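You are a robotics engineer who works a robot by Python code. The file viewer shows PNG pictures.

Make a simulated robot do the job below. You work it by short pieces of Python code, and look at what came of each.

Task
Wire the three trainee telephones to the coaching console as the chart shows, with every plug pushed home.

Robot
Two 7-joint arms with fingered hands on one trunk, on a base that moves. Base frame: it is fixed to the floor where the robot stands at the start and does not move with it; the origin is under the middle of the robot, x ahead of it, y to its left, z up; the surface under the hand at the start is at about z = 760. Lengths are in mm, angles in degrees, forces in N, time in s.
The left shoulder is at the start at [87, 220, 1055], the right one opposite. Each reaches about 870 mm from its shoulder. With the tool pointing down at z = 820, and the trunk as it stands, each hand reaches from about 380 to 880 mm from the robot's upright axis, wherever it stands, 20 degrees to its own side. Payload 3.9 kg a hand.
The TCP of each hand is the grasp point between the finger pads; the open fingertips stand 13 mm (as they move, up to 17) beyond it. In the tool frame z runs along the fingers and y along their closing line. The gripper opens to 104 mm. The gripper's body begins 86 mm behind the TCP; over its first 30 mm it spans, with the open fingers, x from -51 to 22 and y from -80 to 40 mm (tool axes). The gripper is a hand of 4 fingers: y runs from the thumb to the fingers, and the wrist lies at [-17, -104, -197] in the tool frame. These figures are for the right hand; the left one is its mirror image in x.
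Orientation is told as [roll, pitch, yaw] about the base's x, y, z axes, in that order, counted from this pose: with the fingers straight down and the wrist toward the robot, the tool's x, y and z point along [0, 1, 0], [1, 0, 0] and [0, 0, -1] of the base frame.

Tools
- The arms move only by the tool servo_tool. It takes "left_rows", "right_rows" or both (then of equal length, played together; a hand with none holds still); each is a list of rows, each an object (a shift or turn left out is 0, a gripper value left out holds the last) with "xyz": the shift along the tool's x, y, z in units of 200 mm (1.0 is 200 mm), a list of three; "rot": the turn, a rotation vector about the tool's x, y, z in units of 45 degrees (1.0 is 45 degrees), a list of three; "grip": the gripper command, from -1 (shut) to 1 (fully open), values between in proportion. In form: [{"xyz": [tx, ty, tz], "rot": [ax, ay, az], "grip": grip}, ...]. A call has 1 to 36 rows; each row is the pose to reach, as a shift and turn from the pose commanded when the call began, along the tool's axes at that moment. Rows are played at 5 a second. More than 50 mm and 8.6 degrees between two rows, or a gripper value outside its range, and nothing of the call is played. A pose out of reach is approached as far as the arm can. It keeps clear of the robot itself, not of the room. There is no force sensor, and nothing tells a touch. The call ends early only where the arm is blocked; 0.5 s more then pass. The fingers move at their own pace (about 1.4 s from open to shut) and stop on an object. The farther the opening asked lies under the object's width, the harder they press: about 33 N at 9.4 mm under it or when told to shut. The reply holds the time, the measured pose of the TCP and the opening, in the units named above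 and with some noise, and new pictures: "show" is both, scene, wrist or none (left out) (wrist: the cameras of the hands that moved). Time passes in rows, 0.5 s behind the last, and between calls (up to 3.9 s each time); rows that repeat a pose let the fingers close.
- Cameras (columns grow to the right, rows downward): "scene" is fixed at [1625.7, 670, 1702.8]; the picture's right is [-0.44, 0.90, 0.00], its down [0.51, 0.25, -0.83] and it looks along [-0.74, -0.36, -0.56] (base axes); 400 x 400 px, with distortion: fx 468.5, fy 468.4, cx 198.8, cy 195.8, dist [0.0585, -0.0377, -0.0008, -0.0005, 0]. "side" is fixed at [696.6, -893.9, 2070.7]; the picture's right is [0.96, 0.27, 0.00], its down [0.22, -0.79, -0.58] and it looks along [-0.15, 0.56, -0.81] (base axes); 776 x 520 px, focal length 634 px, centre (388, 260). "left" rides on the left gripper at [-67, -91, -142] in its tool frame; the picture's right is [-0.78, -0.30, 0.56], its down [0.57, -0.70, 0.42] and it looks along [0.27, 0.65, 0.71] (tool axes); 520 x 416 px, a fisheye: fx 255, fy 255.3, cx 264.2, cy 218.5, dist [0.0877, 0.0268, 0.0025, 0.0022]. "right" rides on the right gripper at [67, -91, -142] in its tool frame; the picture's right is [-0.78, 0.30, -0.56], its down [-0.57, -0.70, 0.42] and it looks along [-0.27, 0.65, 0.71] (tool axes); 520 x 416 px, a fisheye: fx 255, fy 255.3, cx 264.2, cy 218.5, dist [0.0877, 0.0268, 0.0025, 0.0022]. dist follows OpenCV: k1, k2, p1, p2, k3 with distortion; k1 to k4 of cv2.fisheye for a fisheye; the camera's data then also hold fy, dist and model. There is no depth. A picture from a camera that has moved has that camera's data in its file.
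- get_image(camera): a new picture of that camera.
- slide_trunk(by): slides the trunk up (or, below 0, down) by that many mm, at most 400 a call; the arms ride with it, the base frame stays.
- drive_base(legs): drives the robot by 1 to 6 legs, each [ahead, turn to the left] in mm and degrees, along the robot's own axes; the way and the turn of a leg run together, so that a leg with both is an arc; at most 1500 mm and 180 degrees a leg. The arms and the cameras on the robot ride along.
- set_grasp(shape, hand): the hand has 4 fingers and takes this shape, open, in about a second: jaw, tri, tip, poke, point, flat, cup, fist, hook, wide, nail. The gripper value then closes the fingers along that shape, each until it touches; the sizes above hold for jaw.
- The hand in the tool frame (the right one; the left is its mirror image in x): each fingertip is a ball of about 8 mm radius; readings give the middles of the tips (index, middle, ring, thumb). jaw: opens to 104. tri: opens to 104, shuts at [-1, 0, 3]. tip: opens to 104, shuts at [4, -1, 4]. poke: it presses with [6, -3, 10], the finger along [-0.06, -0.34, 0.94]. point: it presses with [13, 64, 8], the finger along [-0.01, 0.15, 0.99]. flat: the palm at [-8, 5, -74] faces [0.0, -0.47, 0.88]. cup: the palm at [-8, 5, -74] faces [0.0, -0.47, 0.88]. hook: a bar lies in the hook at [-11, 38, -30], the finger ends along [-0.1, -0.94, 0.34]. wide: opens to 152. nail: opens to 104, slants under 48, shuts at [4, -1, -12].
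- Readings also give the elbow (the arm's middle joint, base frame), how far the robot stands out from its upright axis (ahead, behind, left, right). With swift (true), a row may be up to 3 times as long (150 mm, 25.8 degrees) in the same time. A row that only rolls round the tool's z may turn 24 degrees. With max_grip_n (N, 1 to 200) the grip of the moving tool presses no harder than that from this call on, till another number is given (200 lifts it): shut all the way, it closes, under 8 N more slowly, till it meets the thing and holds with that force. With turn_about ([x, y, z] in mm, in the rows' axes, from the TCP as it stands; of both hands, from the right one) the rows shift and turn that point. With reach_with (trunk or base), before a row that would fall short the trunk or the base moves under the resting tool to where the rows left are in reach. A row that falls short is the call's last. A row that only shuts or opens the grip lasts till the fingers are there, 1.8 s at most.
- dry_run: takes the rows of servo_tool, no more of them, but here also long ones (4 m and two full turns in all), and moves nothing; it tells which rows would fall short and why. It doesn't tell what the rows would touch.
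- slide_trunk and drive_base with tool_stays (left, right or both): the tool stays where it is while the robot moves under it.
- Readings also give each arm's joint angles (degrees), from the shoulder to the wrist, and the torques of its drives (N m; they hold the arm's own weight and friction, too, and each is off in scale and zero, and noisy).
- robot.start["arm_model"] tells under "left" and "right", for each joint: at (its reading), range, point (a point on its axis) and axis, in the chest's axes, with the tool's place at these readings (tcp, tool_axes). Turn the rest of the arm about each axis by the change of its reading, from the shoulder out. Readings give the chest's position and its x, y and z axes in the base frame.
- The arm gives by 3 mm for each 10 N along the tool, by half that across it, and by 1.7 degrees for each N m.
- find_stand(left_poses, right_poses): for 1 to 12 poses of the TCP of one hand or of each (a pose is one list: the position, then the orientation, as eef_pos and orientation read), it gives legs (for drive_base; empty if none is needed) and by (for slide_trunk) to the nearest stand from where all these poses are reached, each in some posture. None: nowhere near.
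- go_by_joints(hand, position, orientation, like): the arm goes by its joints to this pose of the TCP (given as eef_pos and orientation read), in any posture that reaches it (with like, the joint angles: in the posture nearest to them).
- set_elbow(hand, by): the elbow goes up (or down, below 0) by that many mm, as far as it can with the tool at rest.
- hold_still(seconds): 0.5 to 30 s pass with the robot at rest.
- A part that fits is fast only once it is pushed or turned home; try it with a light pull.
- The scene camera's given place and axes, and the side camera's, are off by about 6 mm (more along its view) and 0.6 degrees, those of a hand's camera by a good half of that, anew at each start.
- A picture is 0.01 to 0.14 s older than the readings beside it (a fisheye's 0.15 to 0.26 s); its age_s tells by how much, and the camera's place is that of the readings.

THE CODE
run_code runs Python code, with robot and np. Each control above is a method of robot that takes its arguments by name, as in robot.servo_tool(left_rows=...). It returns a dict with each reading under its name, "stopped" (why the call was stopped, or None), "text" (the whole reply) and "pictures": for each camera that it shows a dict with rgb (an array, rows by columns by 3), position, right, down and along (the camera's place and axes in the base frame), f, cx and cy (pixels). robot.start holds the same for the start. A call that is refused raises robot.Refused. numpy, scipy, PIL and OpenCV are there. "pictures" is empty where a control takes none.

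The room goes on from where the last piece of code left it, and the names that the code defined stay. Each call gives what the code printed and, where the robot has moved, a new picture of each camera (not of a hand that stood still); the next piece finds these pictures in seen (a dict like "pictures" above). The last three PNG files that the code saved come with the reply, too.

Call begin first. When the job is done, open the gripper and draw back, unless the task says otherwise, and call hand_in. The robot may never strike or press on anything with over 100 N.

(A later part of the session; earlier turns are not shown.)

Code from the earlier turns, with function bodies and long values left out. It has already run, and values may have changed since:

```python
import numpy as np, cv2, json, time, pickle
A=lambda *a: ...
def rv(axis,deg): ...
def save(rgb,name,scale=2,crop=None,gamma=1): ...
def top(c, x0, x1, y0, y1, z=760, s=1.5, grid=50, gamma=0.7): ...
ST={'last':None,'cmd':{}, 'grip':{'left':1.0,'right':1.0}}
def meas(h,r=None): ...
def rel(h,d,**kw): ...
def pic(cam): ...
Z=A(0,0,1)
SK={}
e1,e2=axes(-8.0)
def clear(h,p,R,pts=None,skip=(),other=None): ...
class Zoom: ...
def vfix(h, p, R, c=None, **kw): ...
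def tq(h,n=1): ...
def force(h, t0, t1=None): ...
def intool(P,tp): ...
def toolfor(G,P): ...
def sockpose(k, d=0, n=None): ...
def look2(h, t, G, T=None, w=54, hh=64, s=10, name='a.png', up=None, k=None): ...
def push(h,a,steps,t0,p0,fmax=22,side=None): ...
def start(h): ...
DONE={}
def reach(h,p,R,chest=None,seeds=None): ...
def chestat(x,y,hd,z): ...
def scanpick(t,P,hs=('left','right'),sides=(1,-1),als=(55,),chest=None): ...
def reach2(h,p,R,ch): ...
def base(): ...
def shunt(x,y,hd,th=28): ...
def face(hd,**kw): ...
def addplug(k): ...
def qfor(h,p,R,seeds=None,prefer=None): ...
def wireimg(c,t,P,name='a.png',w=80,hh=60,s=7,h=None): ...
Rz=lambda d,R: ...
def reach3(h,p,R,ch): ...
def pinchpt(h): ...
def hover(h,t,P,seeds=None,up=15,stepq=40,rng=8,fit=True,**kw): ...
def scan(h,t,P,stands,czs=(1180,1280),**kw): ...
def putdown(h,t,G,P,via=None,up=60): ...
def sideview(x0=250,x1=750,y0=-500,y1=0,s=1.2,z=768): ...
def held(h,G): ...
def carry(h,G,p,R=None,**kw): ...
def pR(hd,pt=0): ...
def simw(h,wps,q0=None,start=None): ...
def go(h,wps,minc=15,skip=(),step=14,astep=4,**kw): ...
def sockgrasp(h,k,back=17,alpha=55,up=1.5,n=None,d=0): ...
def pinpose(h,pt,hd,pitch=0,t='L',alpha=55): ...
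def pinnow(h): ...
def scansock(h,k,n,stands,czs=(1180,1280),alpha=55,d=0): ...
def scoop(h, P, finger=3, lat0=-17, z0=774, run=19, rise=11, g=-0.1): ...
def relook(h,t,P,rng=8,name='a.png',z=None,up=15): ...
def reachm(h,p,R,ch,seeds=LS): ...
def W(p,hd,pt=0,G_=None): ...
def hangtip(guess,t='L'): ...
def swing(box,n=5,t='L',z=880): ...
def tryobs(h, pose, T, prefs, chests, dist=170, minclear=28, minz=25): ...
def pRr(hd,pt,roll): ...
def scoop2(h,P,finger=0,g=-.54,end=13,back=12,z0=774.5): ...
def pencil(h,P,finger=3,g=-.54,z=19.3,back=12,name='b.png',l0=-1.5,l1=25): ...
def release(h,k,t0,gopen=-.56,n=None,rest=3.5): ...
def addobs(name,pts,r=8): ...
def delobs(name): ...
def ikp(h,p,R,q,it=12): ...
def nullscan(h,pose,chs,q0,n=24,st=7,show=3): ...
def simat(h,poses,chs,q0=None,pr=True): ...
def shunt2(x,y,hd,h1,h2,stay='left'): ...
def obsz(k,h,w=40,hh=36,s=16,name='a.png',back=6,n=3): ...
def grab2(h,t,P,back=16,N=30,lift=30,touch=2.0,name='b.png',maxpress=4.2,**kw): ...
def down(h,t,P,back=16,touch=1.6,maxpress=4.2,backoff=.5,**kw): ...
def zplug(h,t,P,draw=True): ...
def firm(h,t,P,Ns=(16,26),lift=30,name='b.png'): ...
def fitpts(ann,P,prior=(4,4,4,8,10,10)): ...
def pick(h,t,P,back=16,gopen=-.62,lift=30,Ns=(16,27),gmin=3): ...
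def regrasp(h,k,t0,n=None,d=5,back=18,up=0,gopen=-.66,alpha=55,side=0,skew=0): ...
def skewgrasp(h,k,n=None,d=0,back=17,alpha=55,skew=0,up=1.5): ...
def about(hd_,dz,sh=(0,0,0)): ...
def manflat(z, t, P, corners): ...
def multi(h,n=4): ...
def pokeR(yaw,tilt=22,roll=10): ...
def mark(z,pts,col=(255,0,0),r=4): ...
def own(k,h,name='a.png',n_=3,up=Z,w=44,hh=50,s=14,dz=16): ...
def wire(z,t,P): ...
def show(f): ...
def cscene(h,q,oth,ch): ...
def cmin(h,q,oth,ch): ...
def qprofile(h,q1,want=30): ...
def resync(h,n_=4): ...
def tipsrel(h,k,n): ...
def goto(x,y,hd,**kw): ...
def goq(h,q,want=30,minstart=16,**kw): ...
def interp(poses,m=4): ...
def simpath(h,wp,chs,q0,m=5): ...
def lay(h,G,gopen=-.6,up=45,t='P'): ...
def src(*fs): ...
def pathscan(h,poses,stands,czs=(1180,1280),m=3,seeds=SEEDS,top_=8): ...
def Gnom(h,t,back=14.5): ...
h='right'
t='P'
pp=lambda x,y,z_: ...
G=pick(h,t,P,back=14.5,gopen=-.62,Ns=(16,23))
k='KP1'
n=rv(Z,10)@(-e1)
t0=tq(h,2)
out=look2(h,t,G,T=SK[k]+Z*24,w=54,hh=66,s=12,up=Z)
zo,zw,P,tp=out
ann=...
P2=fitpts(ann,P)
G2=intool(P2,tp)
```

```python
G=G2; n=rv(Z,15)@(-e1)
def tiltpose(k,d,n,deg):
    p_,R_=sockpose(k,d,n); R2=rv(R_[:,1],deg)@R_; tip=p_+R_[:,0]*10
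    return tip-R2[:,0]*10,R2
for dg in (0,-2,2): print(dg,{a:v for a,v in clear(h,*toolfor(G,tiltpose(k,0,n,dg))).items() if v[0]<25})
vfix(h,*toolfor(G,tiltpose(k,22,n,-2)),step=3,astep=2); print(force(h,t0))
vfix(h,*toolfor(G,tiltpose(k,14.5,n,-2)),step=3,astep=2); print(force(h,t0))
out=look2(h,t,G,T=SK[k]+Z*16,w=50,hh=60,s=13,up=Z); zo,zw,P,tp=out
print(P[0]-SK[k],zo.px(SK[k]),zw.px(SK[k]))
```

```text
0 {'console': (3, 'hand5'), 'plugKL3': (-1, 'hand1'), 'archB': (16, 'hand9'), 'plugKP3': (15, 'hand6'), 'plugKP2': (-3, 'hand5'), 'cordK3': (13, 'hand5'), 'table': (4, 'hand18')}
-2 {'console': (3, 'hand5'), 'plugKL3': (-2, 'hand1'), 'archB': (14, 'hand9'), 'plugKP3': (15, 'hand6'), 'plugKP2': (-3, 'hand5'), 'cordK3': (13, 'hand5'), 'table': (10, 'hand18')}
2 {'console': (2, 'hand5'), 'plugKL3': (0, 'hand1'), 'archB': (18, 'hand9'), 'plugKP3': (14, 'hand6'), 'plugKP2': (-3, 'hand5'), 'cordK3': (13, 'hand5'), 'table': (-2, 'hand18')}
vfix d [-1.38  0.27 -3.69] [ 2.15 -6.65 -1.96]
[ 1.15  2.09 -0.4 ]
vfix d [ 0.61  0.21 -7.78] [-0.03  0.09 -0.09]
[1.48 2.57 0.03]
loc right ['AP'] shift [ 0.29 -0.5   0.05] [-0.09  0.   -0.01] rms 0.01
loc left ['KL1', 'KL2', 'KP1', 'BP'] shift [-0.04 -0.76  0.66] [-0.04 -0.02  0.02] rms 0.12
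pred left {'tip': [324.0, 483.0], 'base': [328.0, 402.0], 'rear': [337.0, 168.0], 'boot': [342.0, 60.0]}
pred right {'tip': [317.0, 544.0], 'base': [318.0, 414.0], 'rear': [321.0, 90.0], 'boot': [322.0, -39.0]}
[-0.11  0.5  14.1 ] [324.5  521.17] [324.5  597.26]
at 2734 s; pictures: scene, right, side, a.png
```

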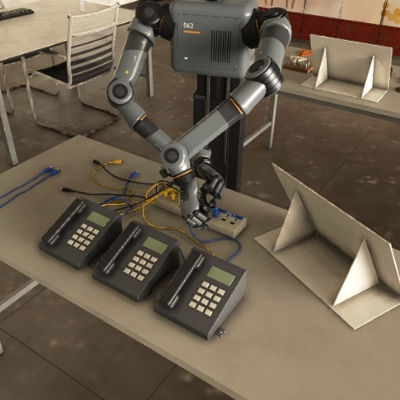

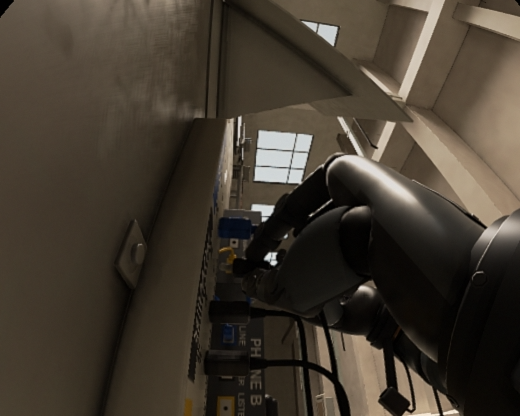

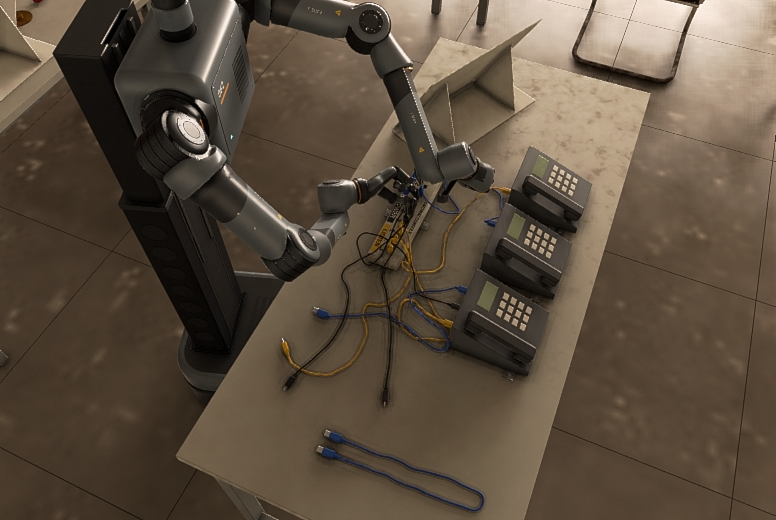

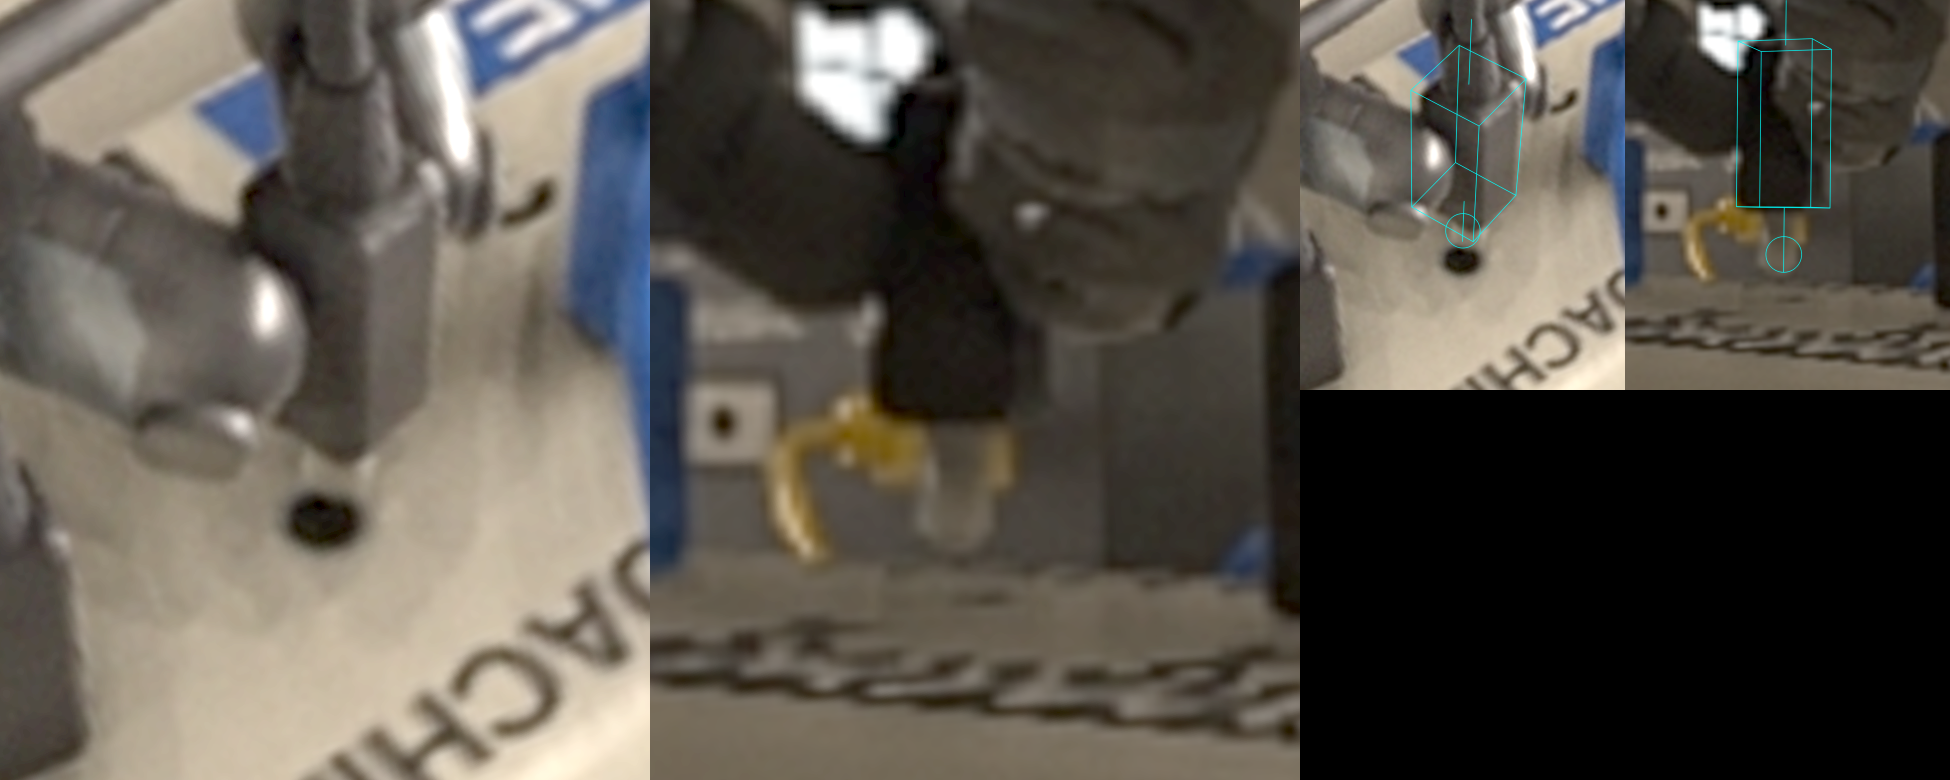

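```python
rel(h,A(.45,-1.8,-1.5),quiet=True,hold=2,step=1.5)
out=look2(h,t,G,T=SK[k]+Z*12,w=40,hh=46,s=16,up=Z); zo,zw,P,tp=out
print(P[0]-SK[k],zo.px(SK[k]),zw.px(SK[k]))
```

```text
loc right ['AP'] shift [ 0.37 -0.64  0.01] [-0.12 -0.   -0.01] rms 0.01
loc left ['KL1', 'KL2', 'BP'] shift [-0.17 -0.71  0.81] [-0.01 -0.    0.01] rms 0.02
pred left {'tip': [305.0, 473.0], 'base': [309.0, 374.0], 'rear': [319.0, 87.0], 'boot': [324.0, -47.0]}
pred right {'tip': [335.0, 521.0], 'base': [337.0, 360.0], 'rear': [341.0, -40.0], 'boot': [343.0, -200.0]}
[ 0.12 -1.13 12.46] [319.5  488.83] [319.5  559.11]
at 2736 s; pictures: scene, side, a.png
```

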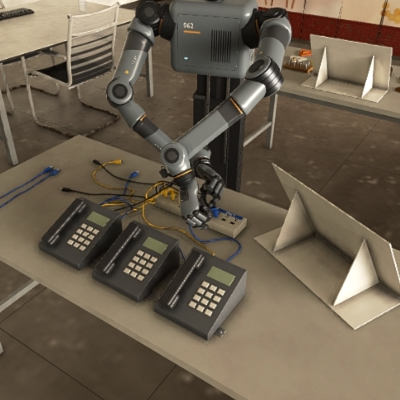

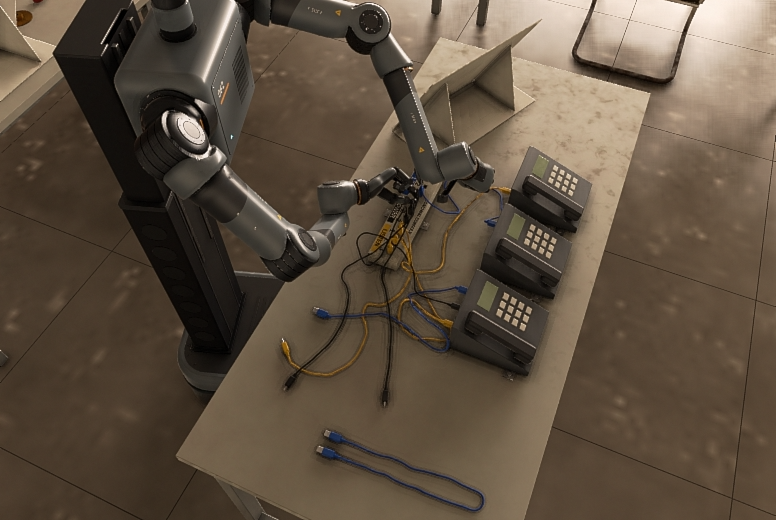

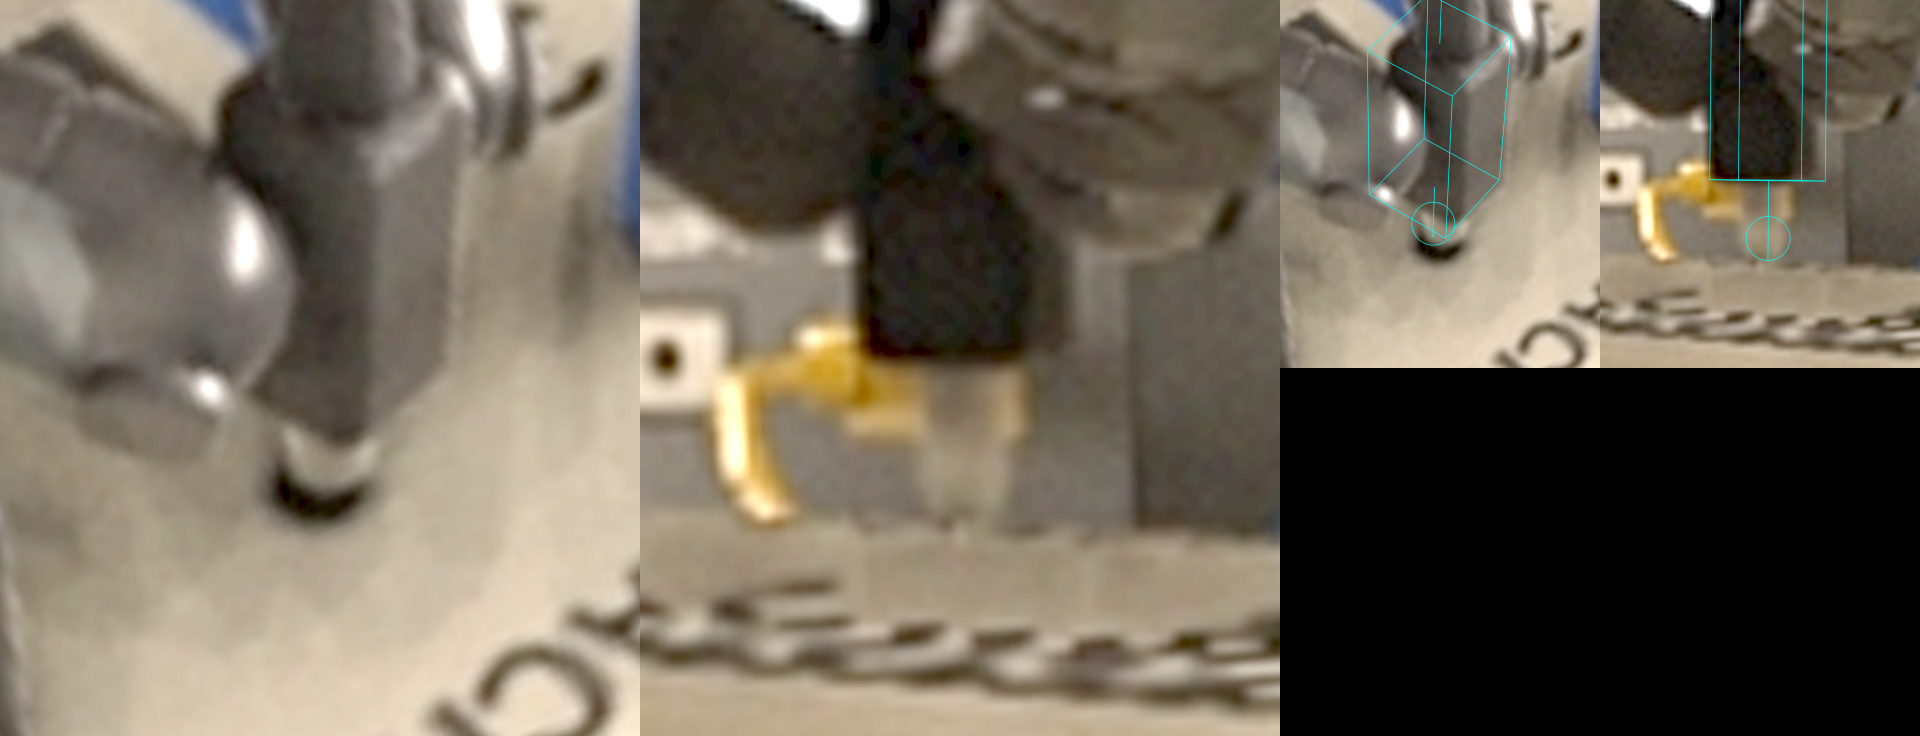

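```python
rel(h,A(-.3,-.35,0),quiet=True,hold=1)
t0,p0=start(h)
push(h,-Z,[2,1.5,1.5,1.5,1.5,1.5,1.5],t0,p0,fmax=6)
out=look2(h,t,G,T=SK[k]+Z*14,w=50,hh=60,s=13,up=Z); zo,zw,P,tp=out
print(P[0]-SK[k])
```

```text
cmd 2.0 meas 1.7 side [-2.   2.2  0. ] F [0. 0. 1.] gap 5.2
cmd 3.5 meas 1.8 side [-1.2  0.9  0. ] F [-0.  1.  1.] gap 5.3
cmd 5.0 meas 4.0 side [-2.8  0.4  0. ] F [-0.  1.  2.] gap 4.8
cmd 6.5 meas 4.4 side [-2.6  0.5  0. ] F [-0.  3.  3.] gap 4.2
cmd 8.0 meas 4.3 side [-3.3  1.2  0. ] F [-1.  2.  5.] gap 4.2
cmd 9.5 meas 7.1 side [-2.7  1.6  0. ] F [-1.  3.  6.] gap 4.2
cmd 11.0 meas 6.8 side [-3.5  1.8  0. ] F [-1.  3.  8.] gap 4.3
force limit
loc right ['AP'] shift [ 0.38 -0.65  0.08] [-0.12  0.01 -0.01] rms 0.01
loc left ['KL1', 'KL2', 'BP'] shift [-0.45  0.02  1.35] [-0.05 -0.03  0.07] rms 0.03
pred left {'tip': [289.0, 537.0], 'base': [290.0, 462.0], 'rear': [295.0, 244.0], 'boot': [297.0, 144.0]}
pred right {'tip': [331.0, 639.0], 'base': [333.0, 506.0], 'rear': [337.0, 178.0], 'boot': [339.0, 48.0]}
[-2.2  -1.63  5.08]
at 2742 s; pictures: scene, right, side, a.png
```

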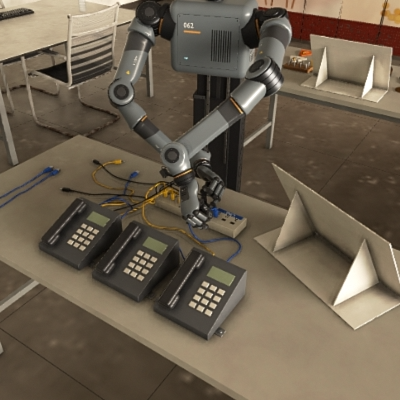

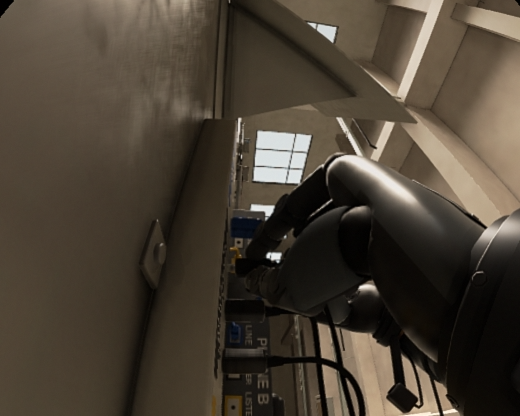

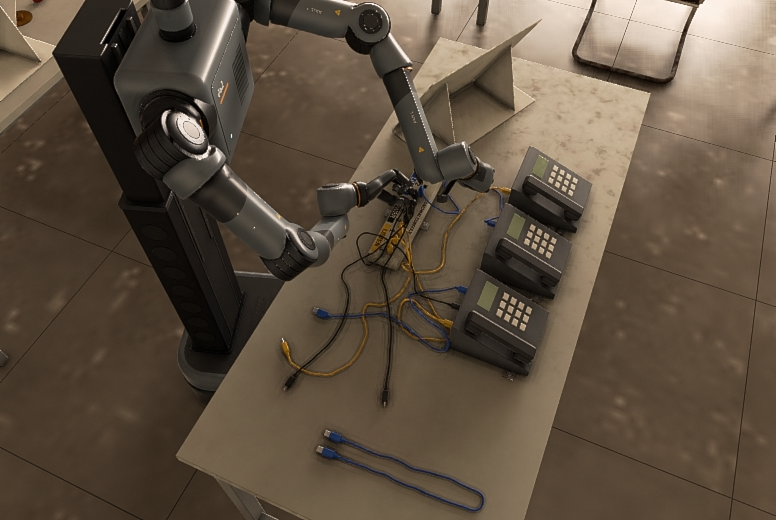

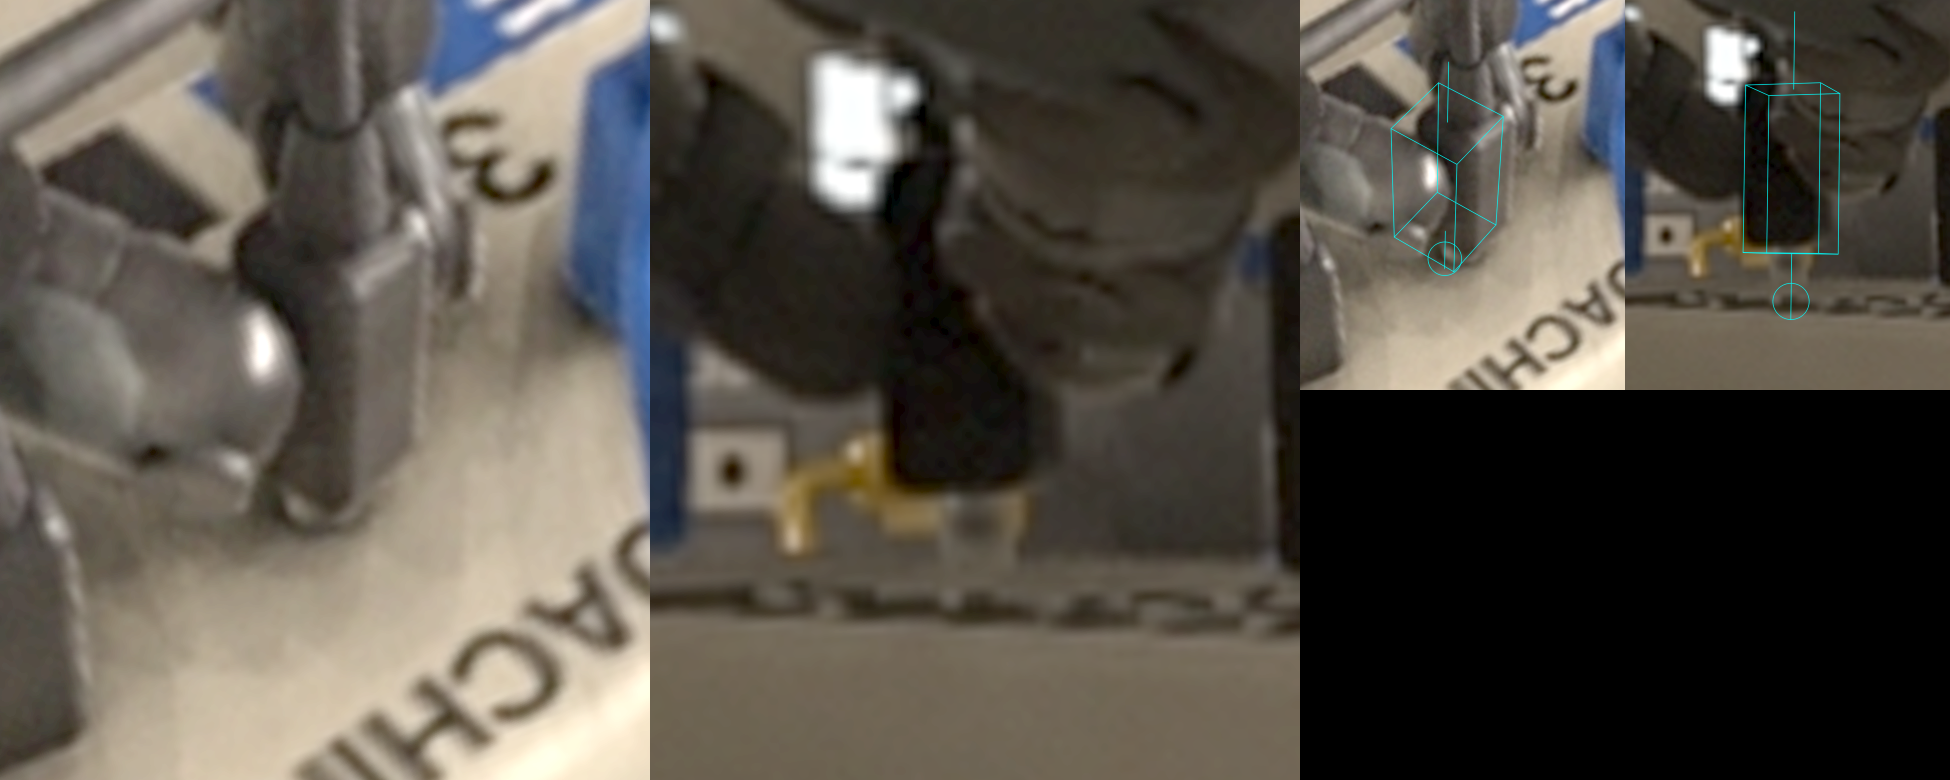

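```python
rel(h,A(.6,.6,0),quiet=True,hold=1)
for i in range(5):
    push(h,-Z,[1.5],t0,p0,fmax=14)
    if ST['last'][h+'_finger_gap']<3 or force(h,t0)[2]>14.5: break
out=look2(h,t,G,T=SK[k]+Z*14,w=50,hh=60,s=13,up=Z); zo,zw,P,tp=out
print(P[0]-SK[k],clear(h,*meas(h))['table'])
```

```text
cmd 12.5 meas 8.4 side [-2.5  2.1  0. ] F [-2.  1. 10.] gap 3.9
cmd 14.0 meas 9.3 side [-2.7  1.4  0. ] F [-3.  0. 12.] gap 4.2
cmd 15.5 meas 9.8 side [-2.7  1.2  0. ] F [-4. -1. 14.] gap 4.9
cmd 17.0 meas 13.2 side [-2.4  1.3  0. ] F [-2. -0. 11.] gap 4.9
cmd 18.5 meas 13.4 side [-2.4  1.5  0. ] F [-2. -1. 13.] gap 5.1
loc right ['AP'] shift [ 0.23 -0.43  0.68] [-0.08  0.1  -0.01] rms 0.02
loc left ['KL1', 'KL2', 'BP'] shift [ 0.63 -0.4   1.44] [ 0.01 -0.06  0.05] rms 0.04
pred left {'tip': [313.0, 590.0], 'base': [315.0, 517.0], 'rear': [320.0, 310.0], 'boot': [323.0, 215.0]}
pred right {'tip': [335.0, 716.0], 'base': [336.0, 584.0], 'rear': [340.0, 259.0], 'boot': [341.0, 131.0]}
[-0.15 -1.03 -0.91] (7, 'hand18')
at 2747 s; pictures: scene, right, side, a.png
```

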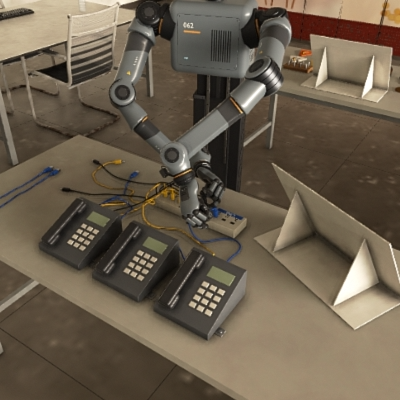

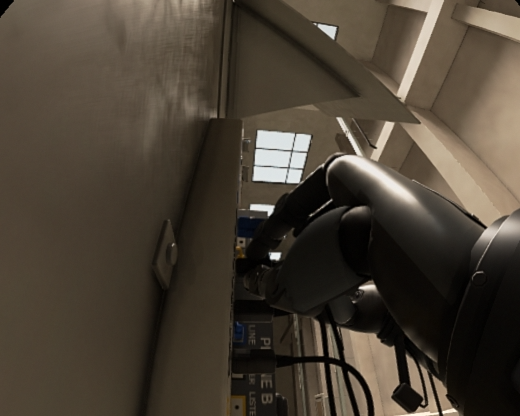

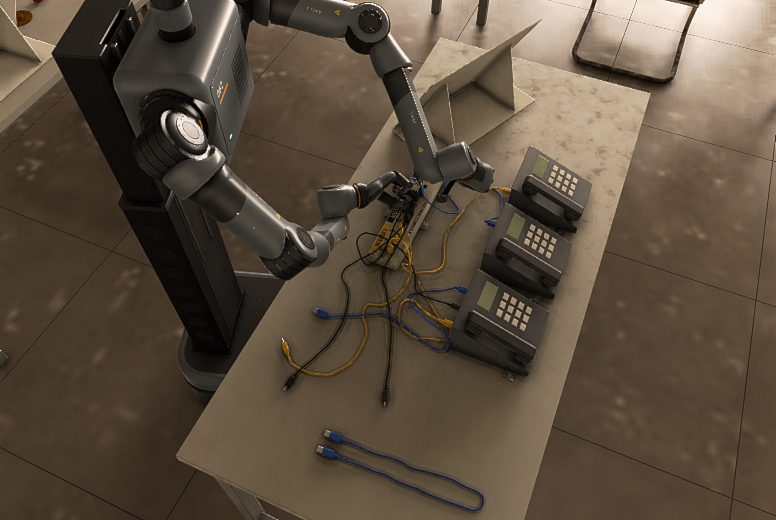

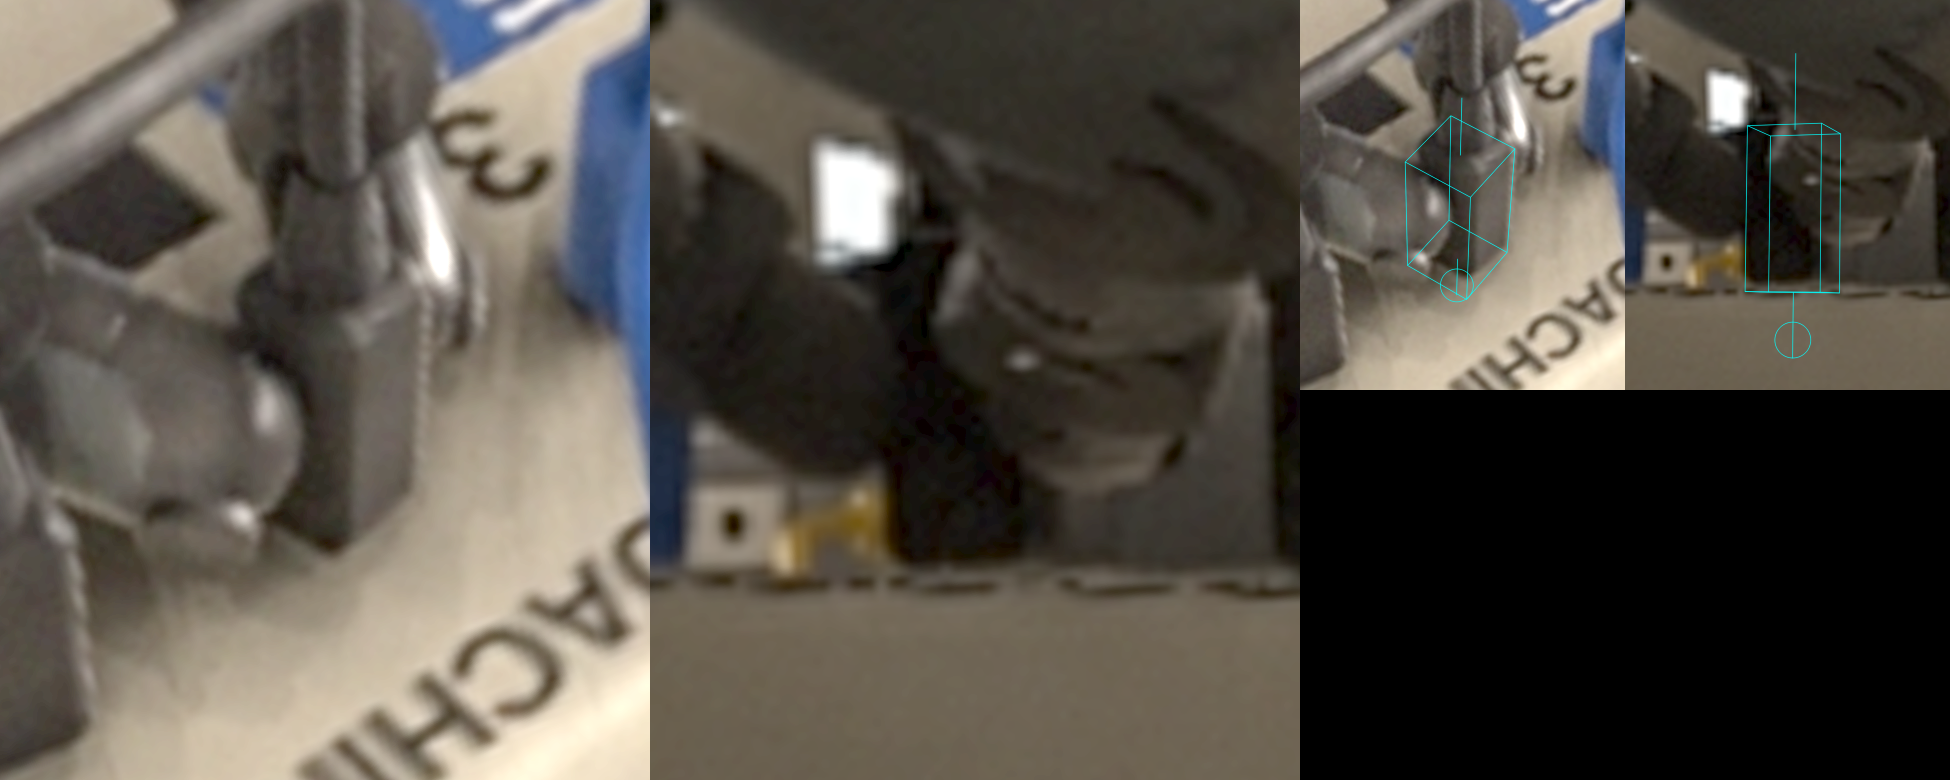

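```python
push(h,-Z,[1.3,1.3,1.3],t0,p0,fmax=15.5)
release(h,k,t0,gopen=-.72)
print(force(h,t0)); tipsrel(h,k,n)
out=look2(h,t,G,T=SK[k]+Z*14,w=70,hh=60,s=9,up=Z); zo,zw,P,tp=out
```

```text
cmd 19.8 meas 13.5 side [-2.3  1.3  0. ] F [-2. -2. 16.] gap 5.4
force limit
F before opening [-1.64  0.41  0.11]
open 14.6
[-0.96  3.53  1.6 ]
index out 15.4  y -14.6  n 0.9
thumb out 12.8  y 13.4  n 6.1
loc right ['AP'] shift [ 0.15 -0.26  0.3 ] [-0.05  0.04 -0.01] rms 0.01
loc left ['KL1', 'KL2', 'BP'] shift [ 0.63 -0.3   2.3 ] [ 0.01 -0.06  0.12] rms 0.03
pred left {'tip': [317.0, 398.0], 'base': [319.0, 347.0], 'rear': [325.0, 201.0], 'boot': [328.0, 134.0]}
pred right {'tip': [317.0, 477.0], 'base': [318.0, 386.0], 'rear': [320.0, 163.0], 'boot': [321.0, 75.0]}
at 2753 s; pictures: scene, right, side, a.png
```

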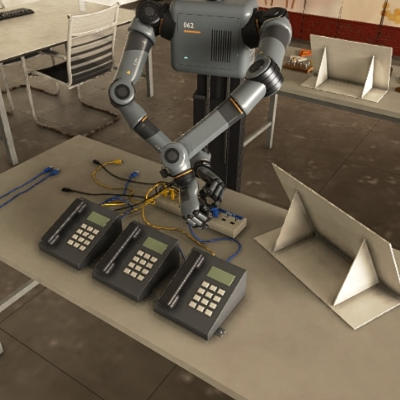

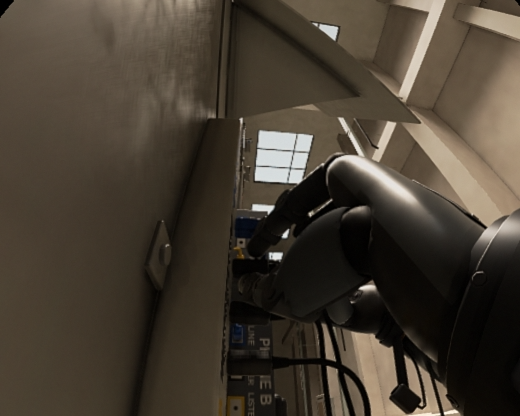

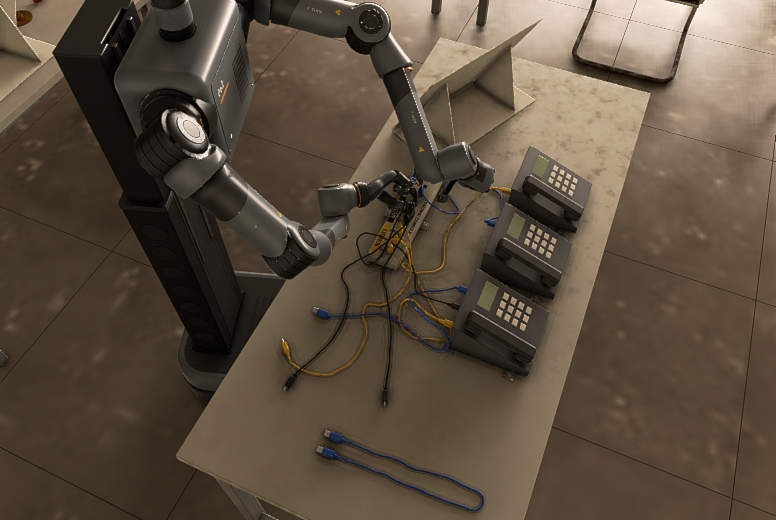

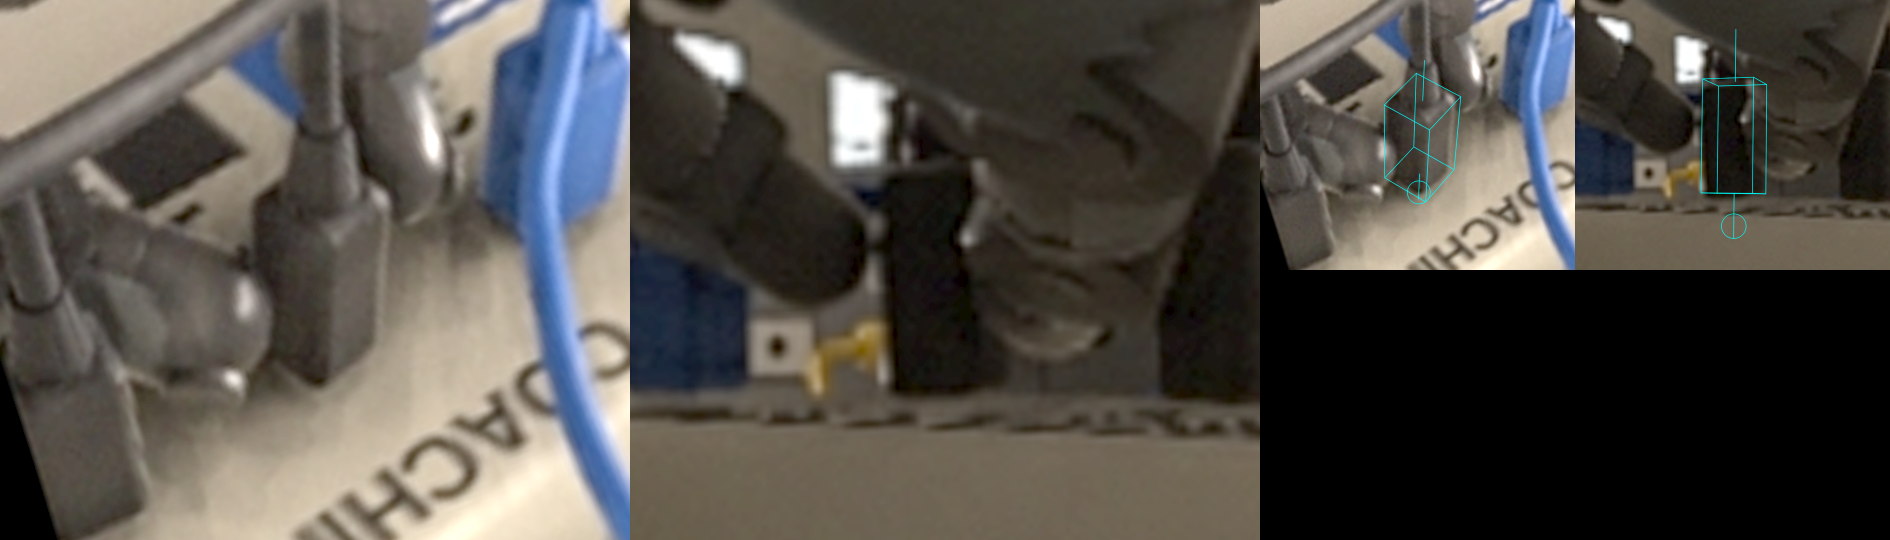

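```python
rel(h,n*6+e2*.8+Z*1,quiet=True,step=2); print(force(h,t0))
rel(h,n*40+Z*5,quiet=True,step=5,hold=1); print(force(h,t0))
DONE['KP1']='K2a'; addplug('KP1')
c=multi(h,4); z=Zoom(c,SK['KP1']+Z*15-e2*12,w=130,h=56,s=13,up=Z)
pts=[SK[a]+Z*d_ for a in ('KL3','KP1','KP2','KP3') for d_ in (0,25.2)]
save(mark(z,pts,r=7),'a.png',scale=1,gamma=.6)
c=multi('left',3); z=Zoom(c,SK['KP1']+Z*15,w=110,h=70,s=10,up=Z); save(mark(z,pts,r=7),'b.png',scale=1,gamma=.7)
```

```text
[ 0.46  2.5  -0.29]
[ 1.6   1.52 -0.59]
at 2757 s; pictures: scene, right, side, a.png, b.png
```

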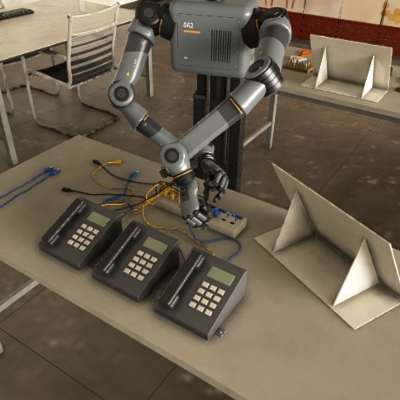

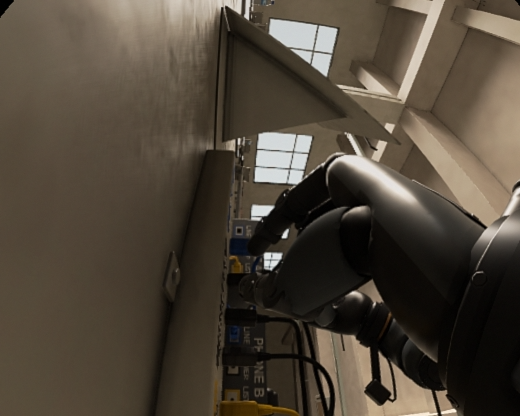

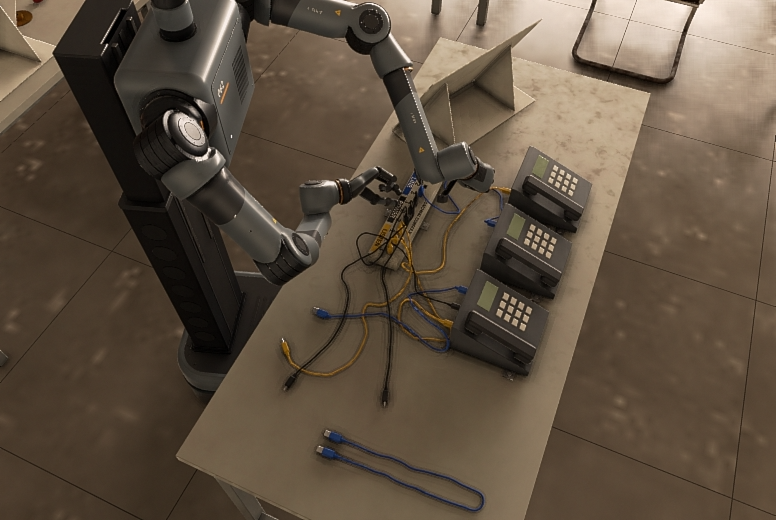

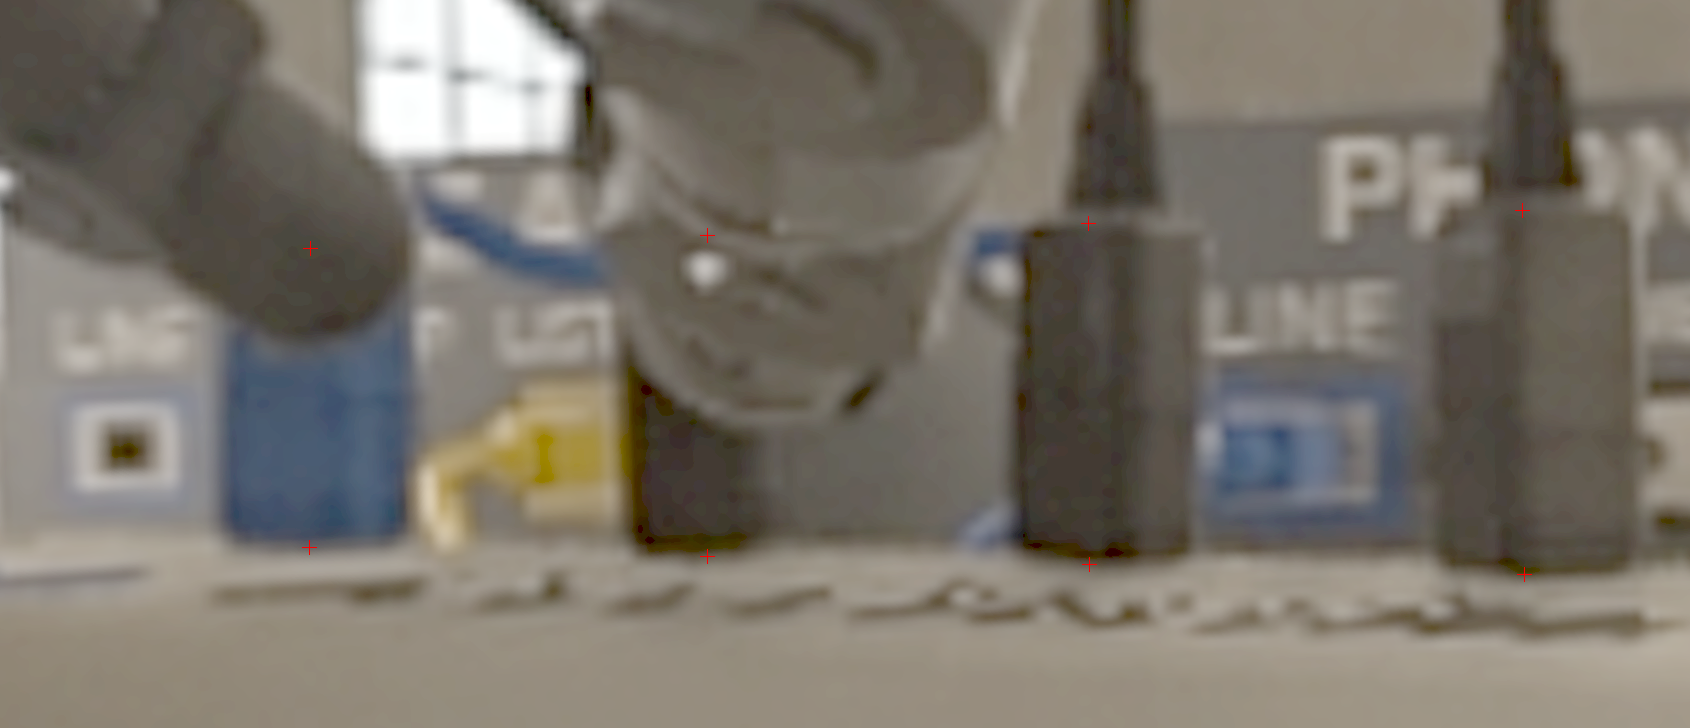

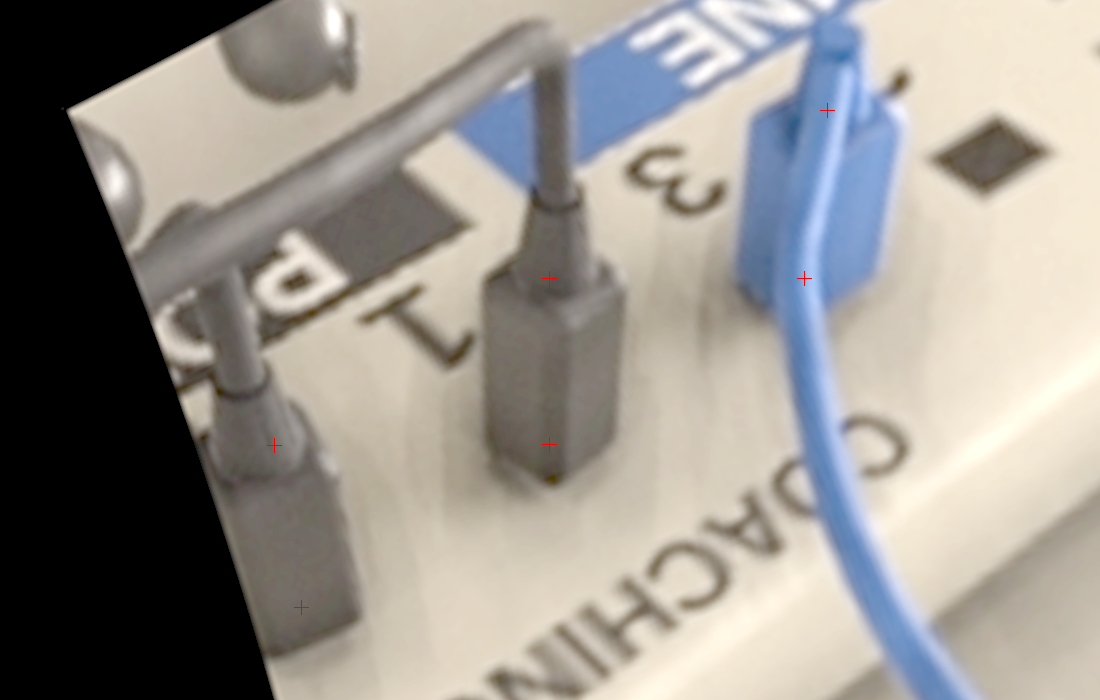

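```python
pr_,Rr_=ST['cmd']['right']; pl,Rl=ST['cmd']['left']
go('right',[(pr_+Z*30+n*10,Rr_),(pr_+Z*130+n*20,Rr_)],minc=5)
go('left',[(pl+Z*130,Rl)],minc=22)
c=pic('side'); save(top(c,200,750,-600,100,z=767,s=1.6,grid=50),'a.png',scale=1)
```

```text
sim right err 0 margin 37 [ 30.  28. -88. 107. -54. -62.  40.] {'console': (23, 'hand5'), 'table': (30, 'hand18')}
right t 2759.7 pos [409.7 151.8 949.4] rpy [-60.1 -18.7  83.5] gap 14.0 err [1.92 0.43 0.98] [ 0.14  0.16 -0.1 ] 
   q [ 42.6  28.7 -97.9 108.  -47.3 -69.9  47.8] elbow [ 329.6 -287.1 1084.1] stopped None
sim left err 0 margin 30 [  88.   34. -102.   82.   66.  -85.   55.] {'plugKL3': (33, 'hand5')}
left t 2762.1 pos [591.5 219.3 985. ] rpy [40.  21.5 12.6] gap 16.5 err [-1.18 -0.43 -0.21] [-0.03  0.34 -0.09] 
   q [  87.6   34.  -100.1   82.7   65.7  -86.8   54. ] elbow [ 322.9  306.2 1295.5] stopped None
at 2762 s; pictures: scene, right, left, side, a.png
```

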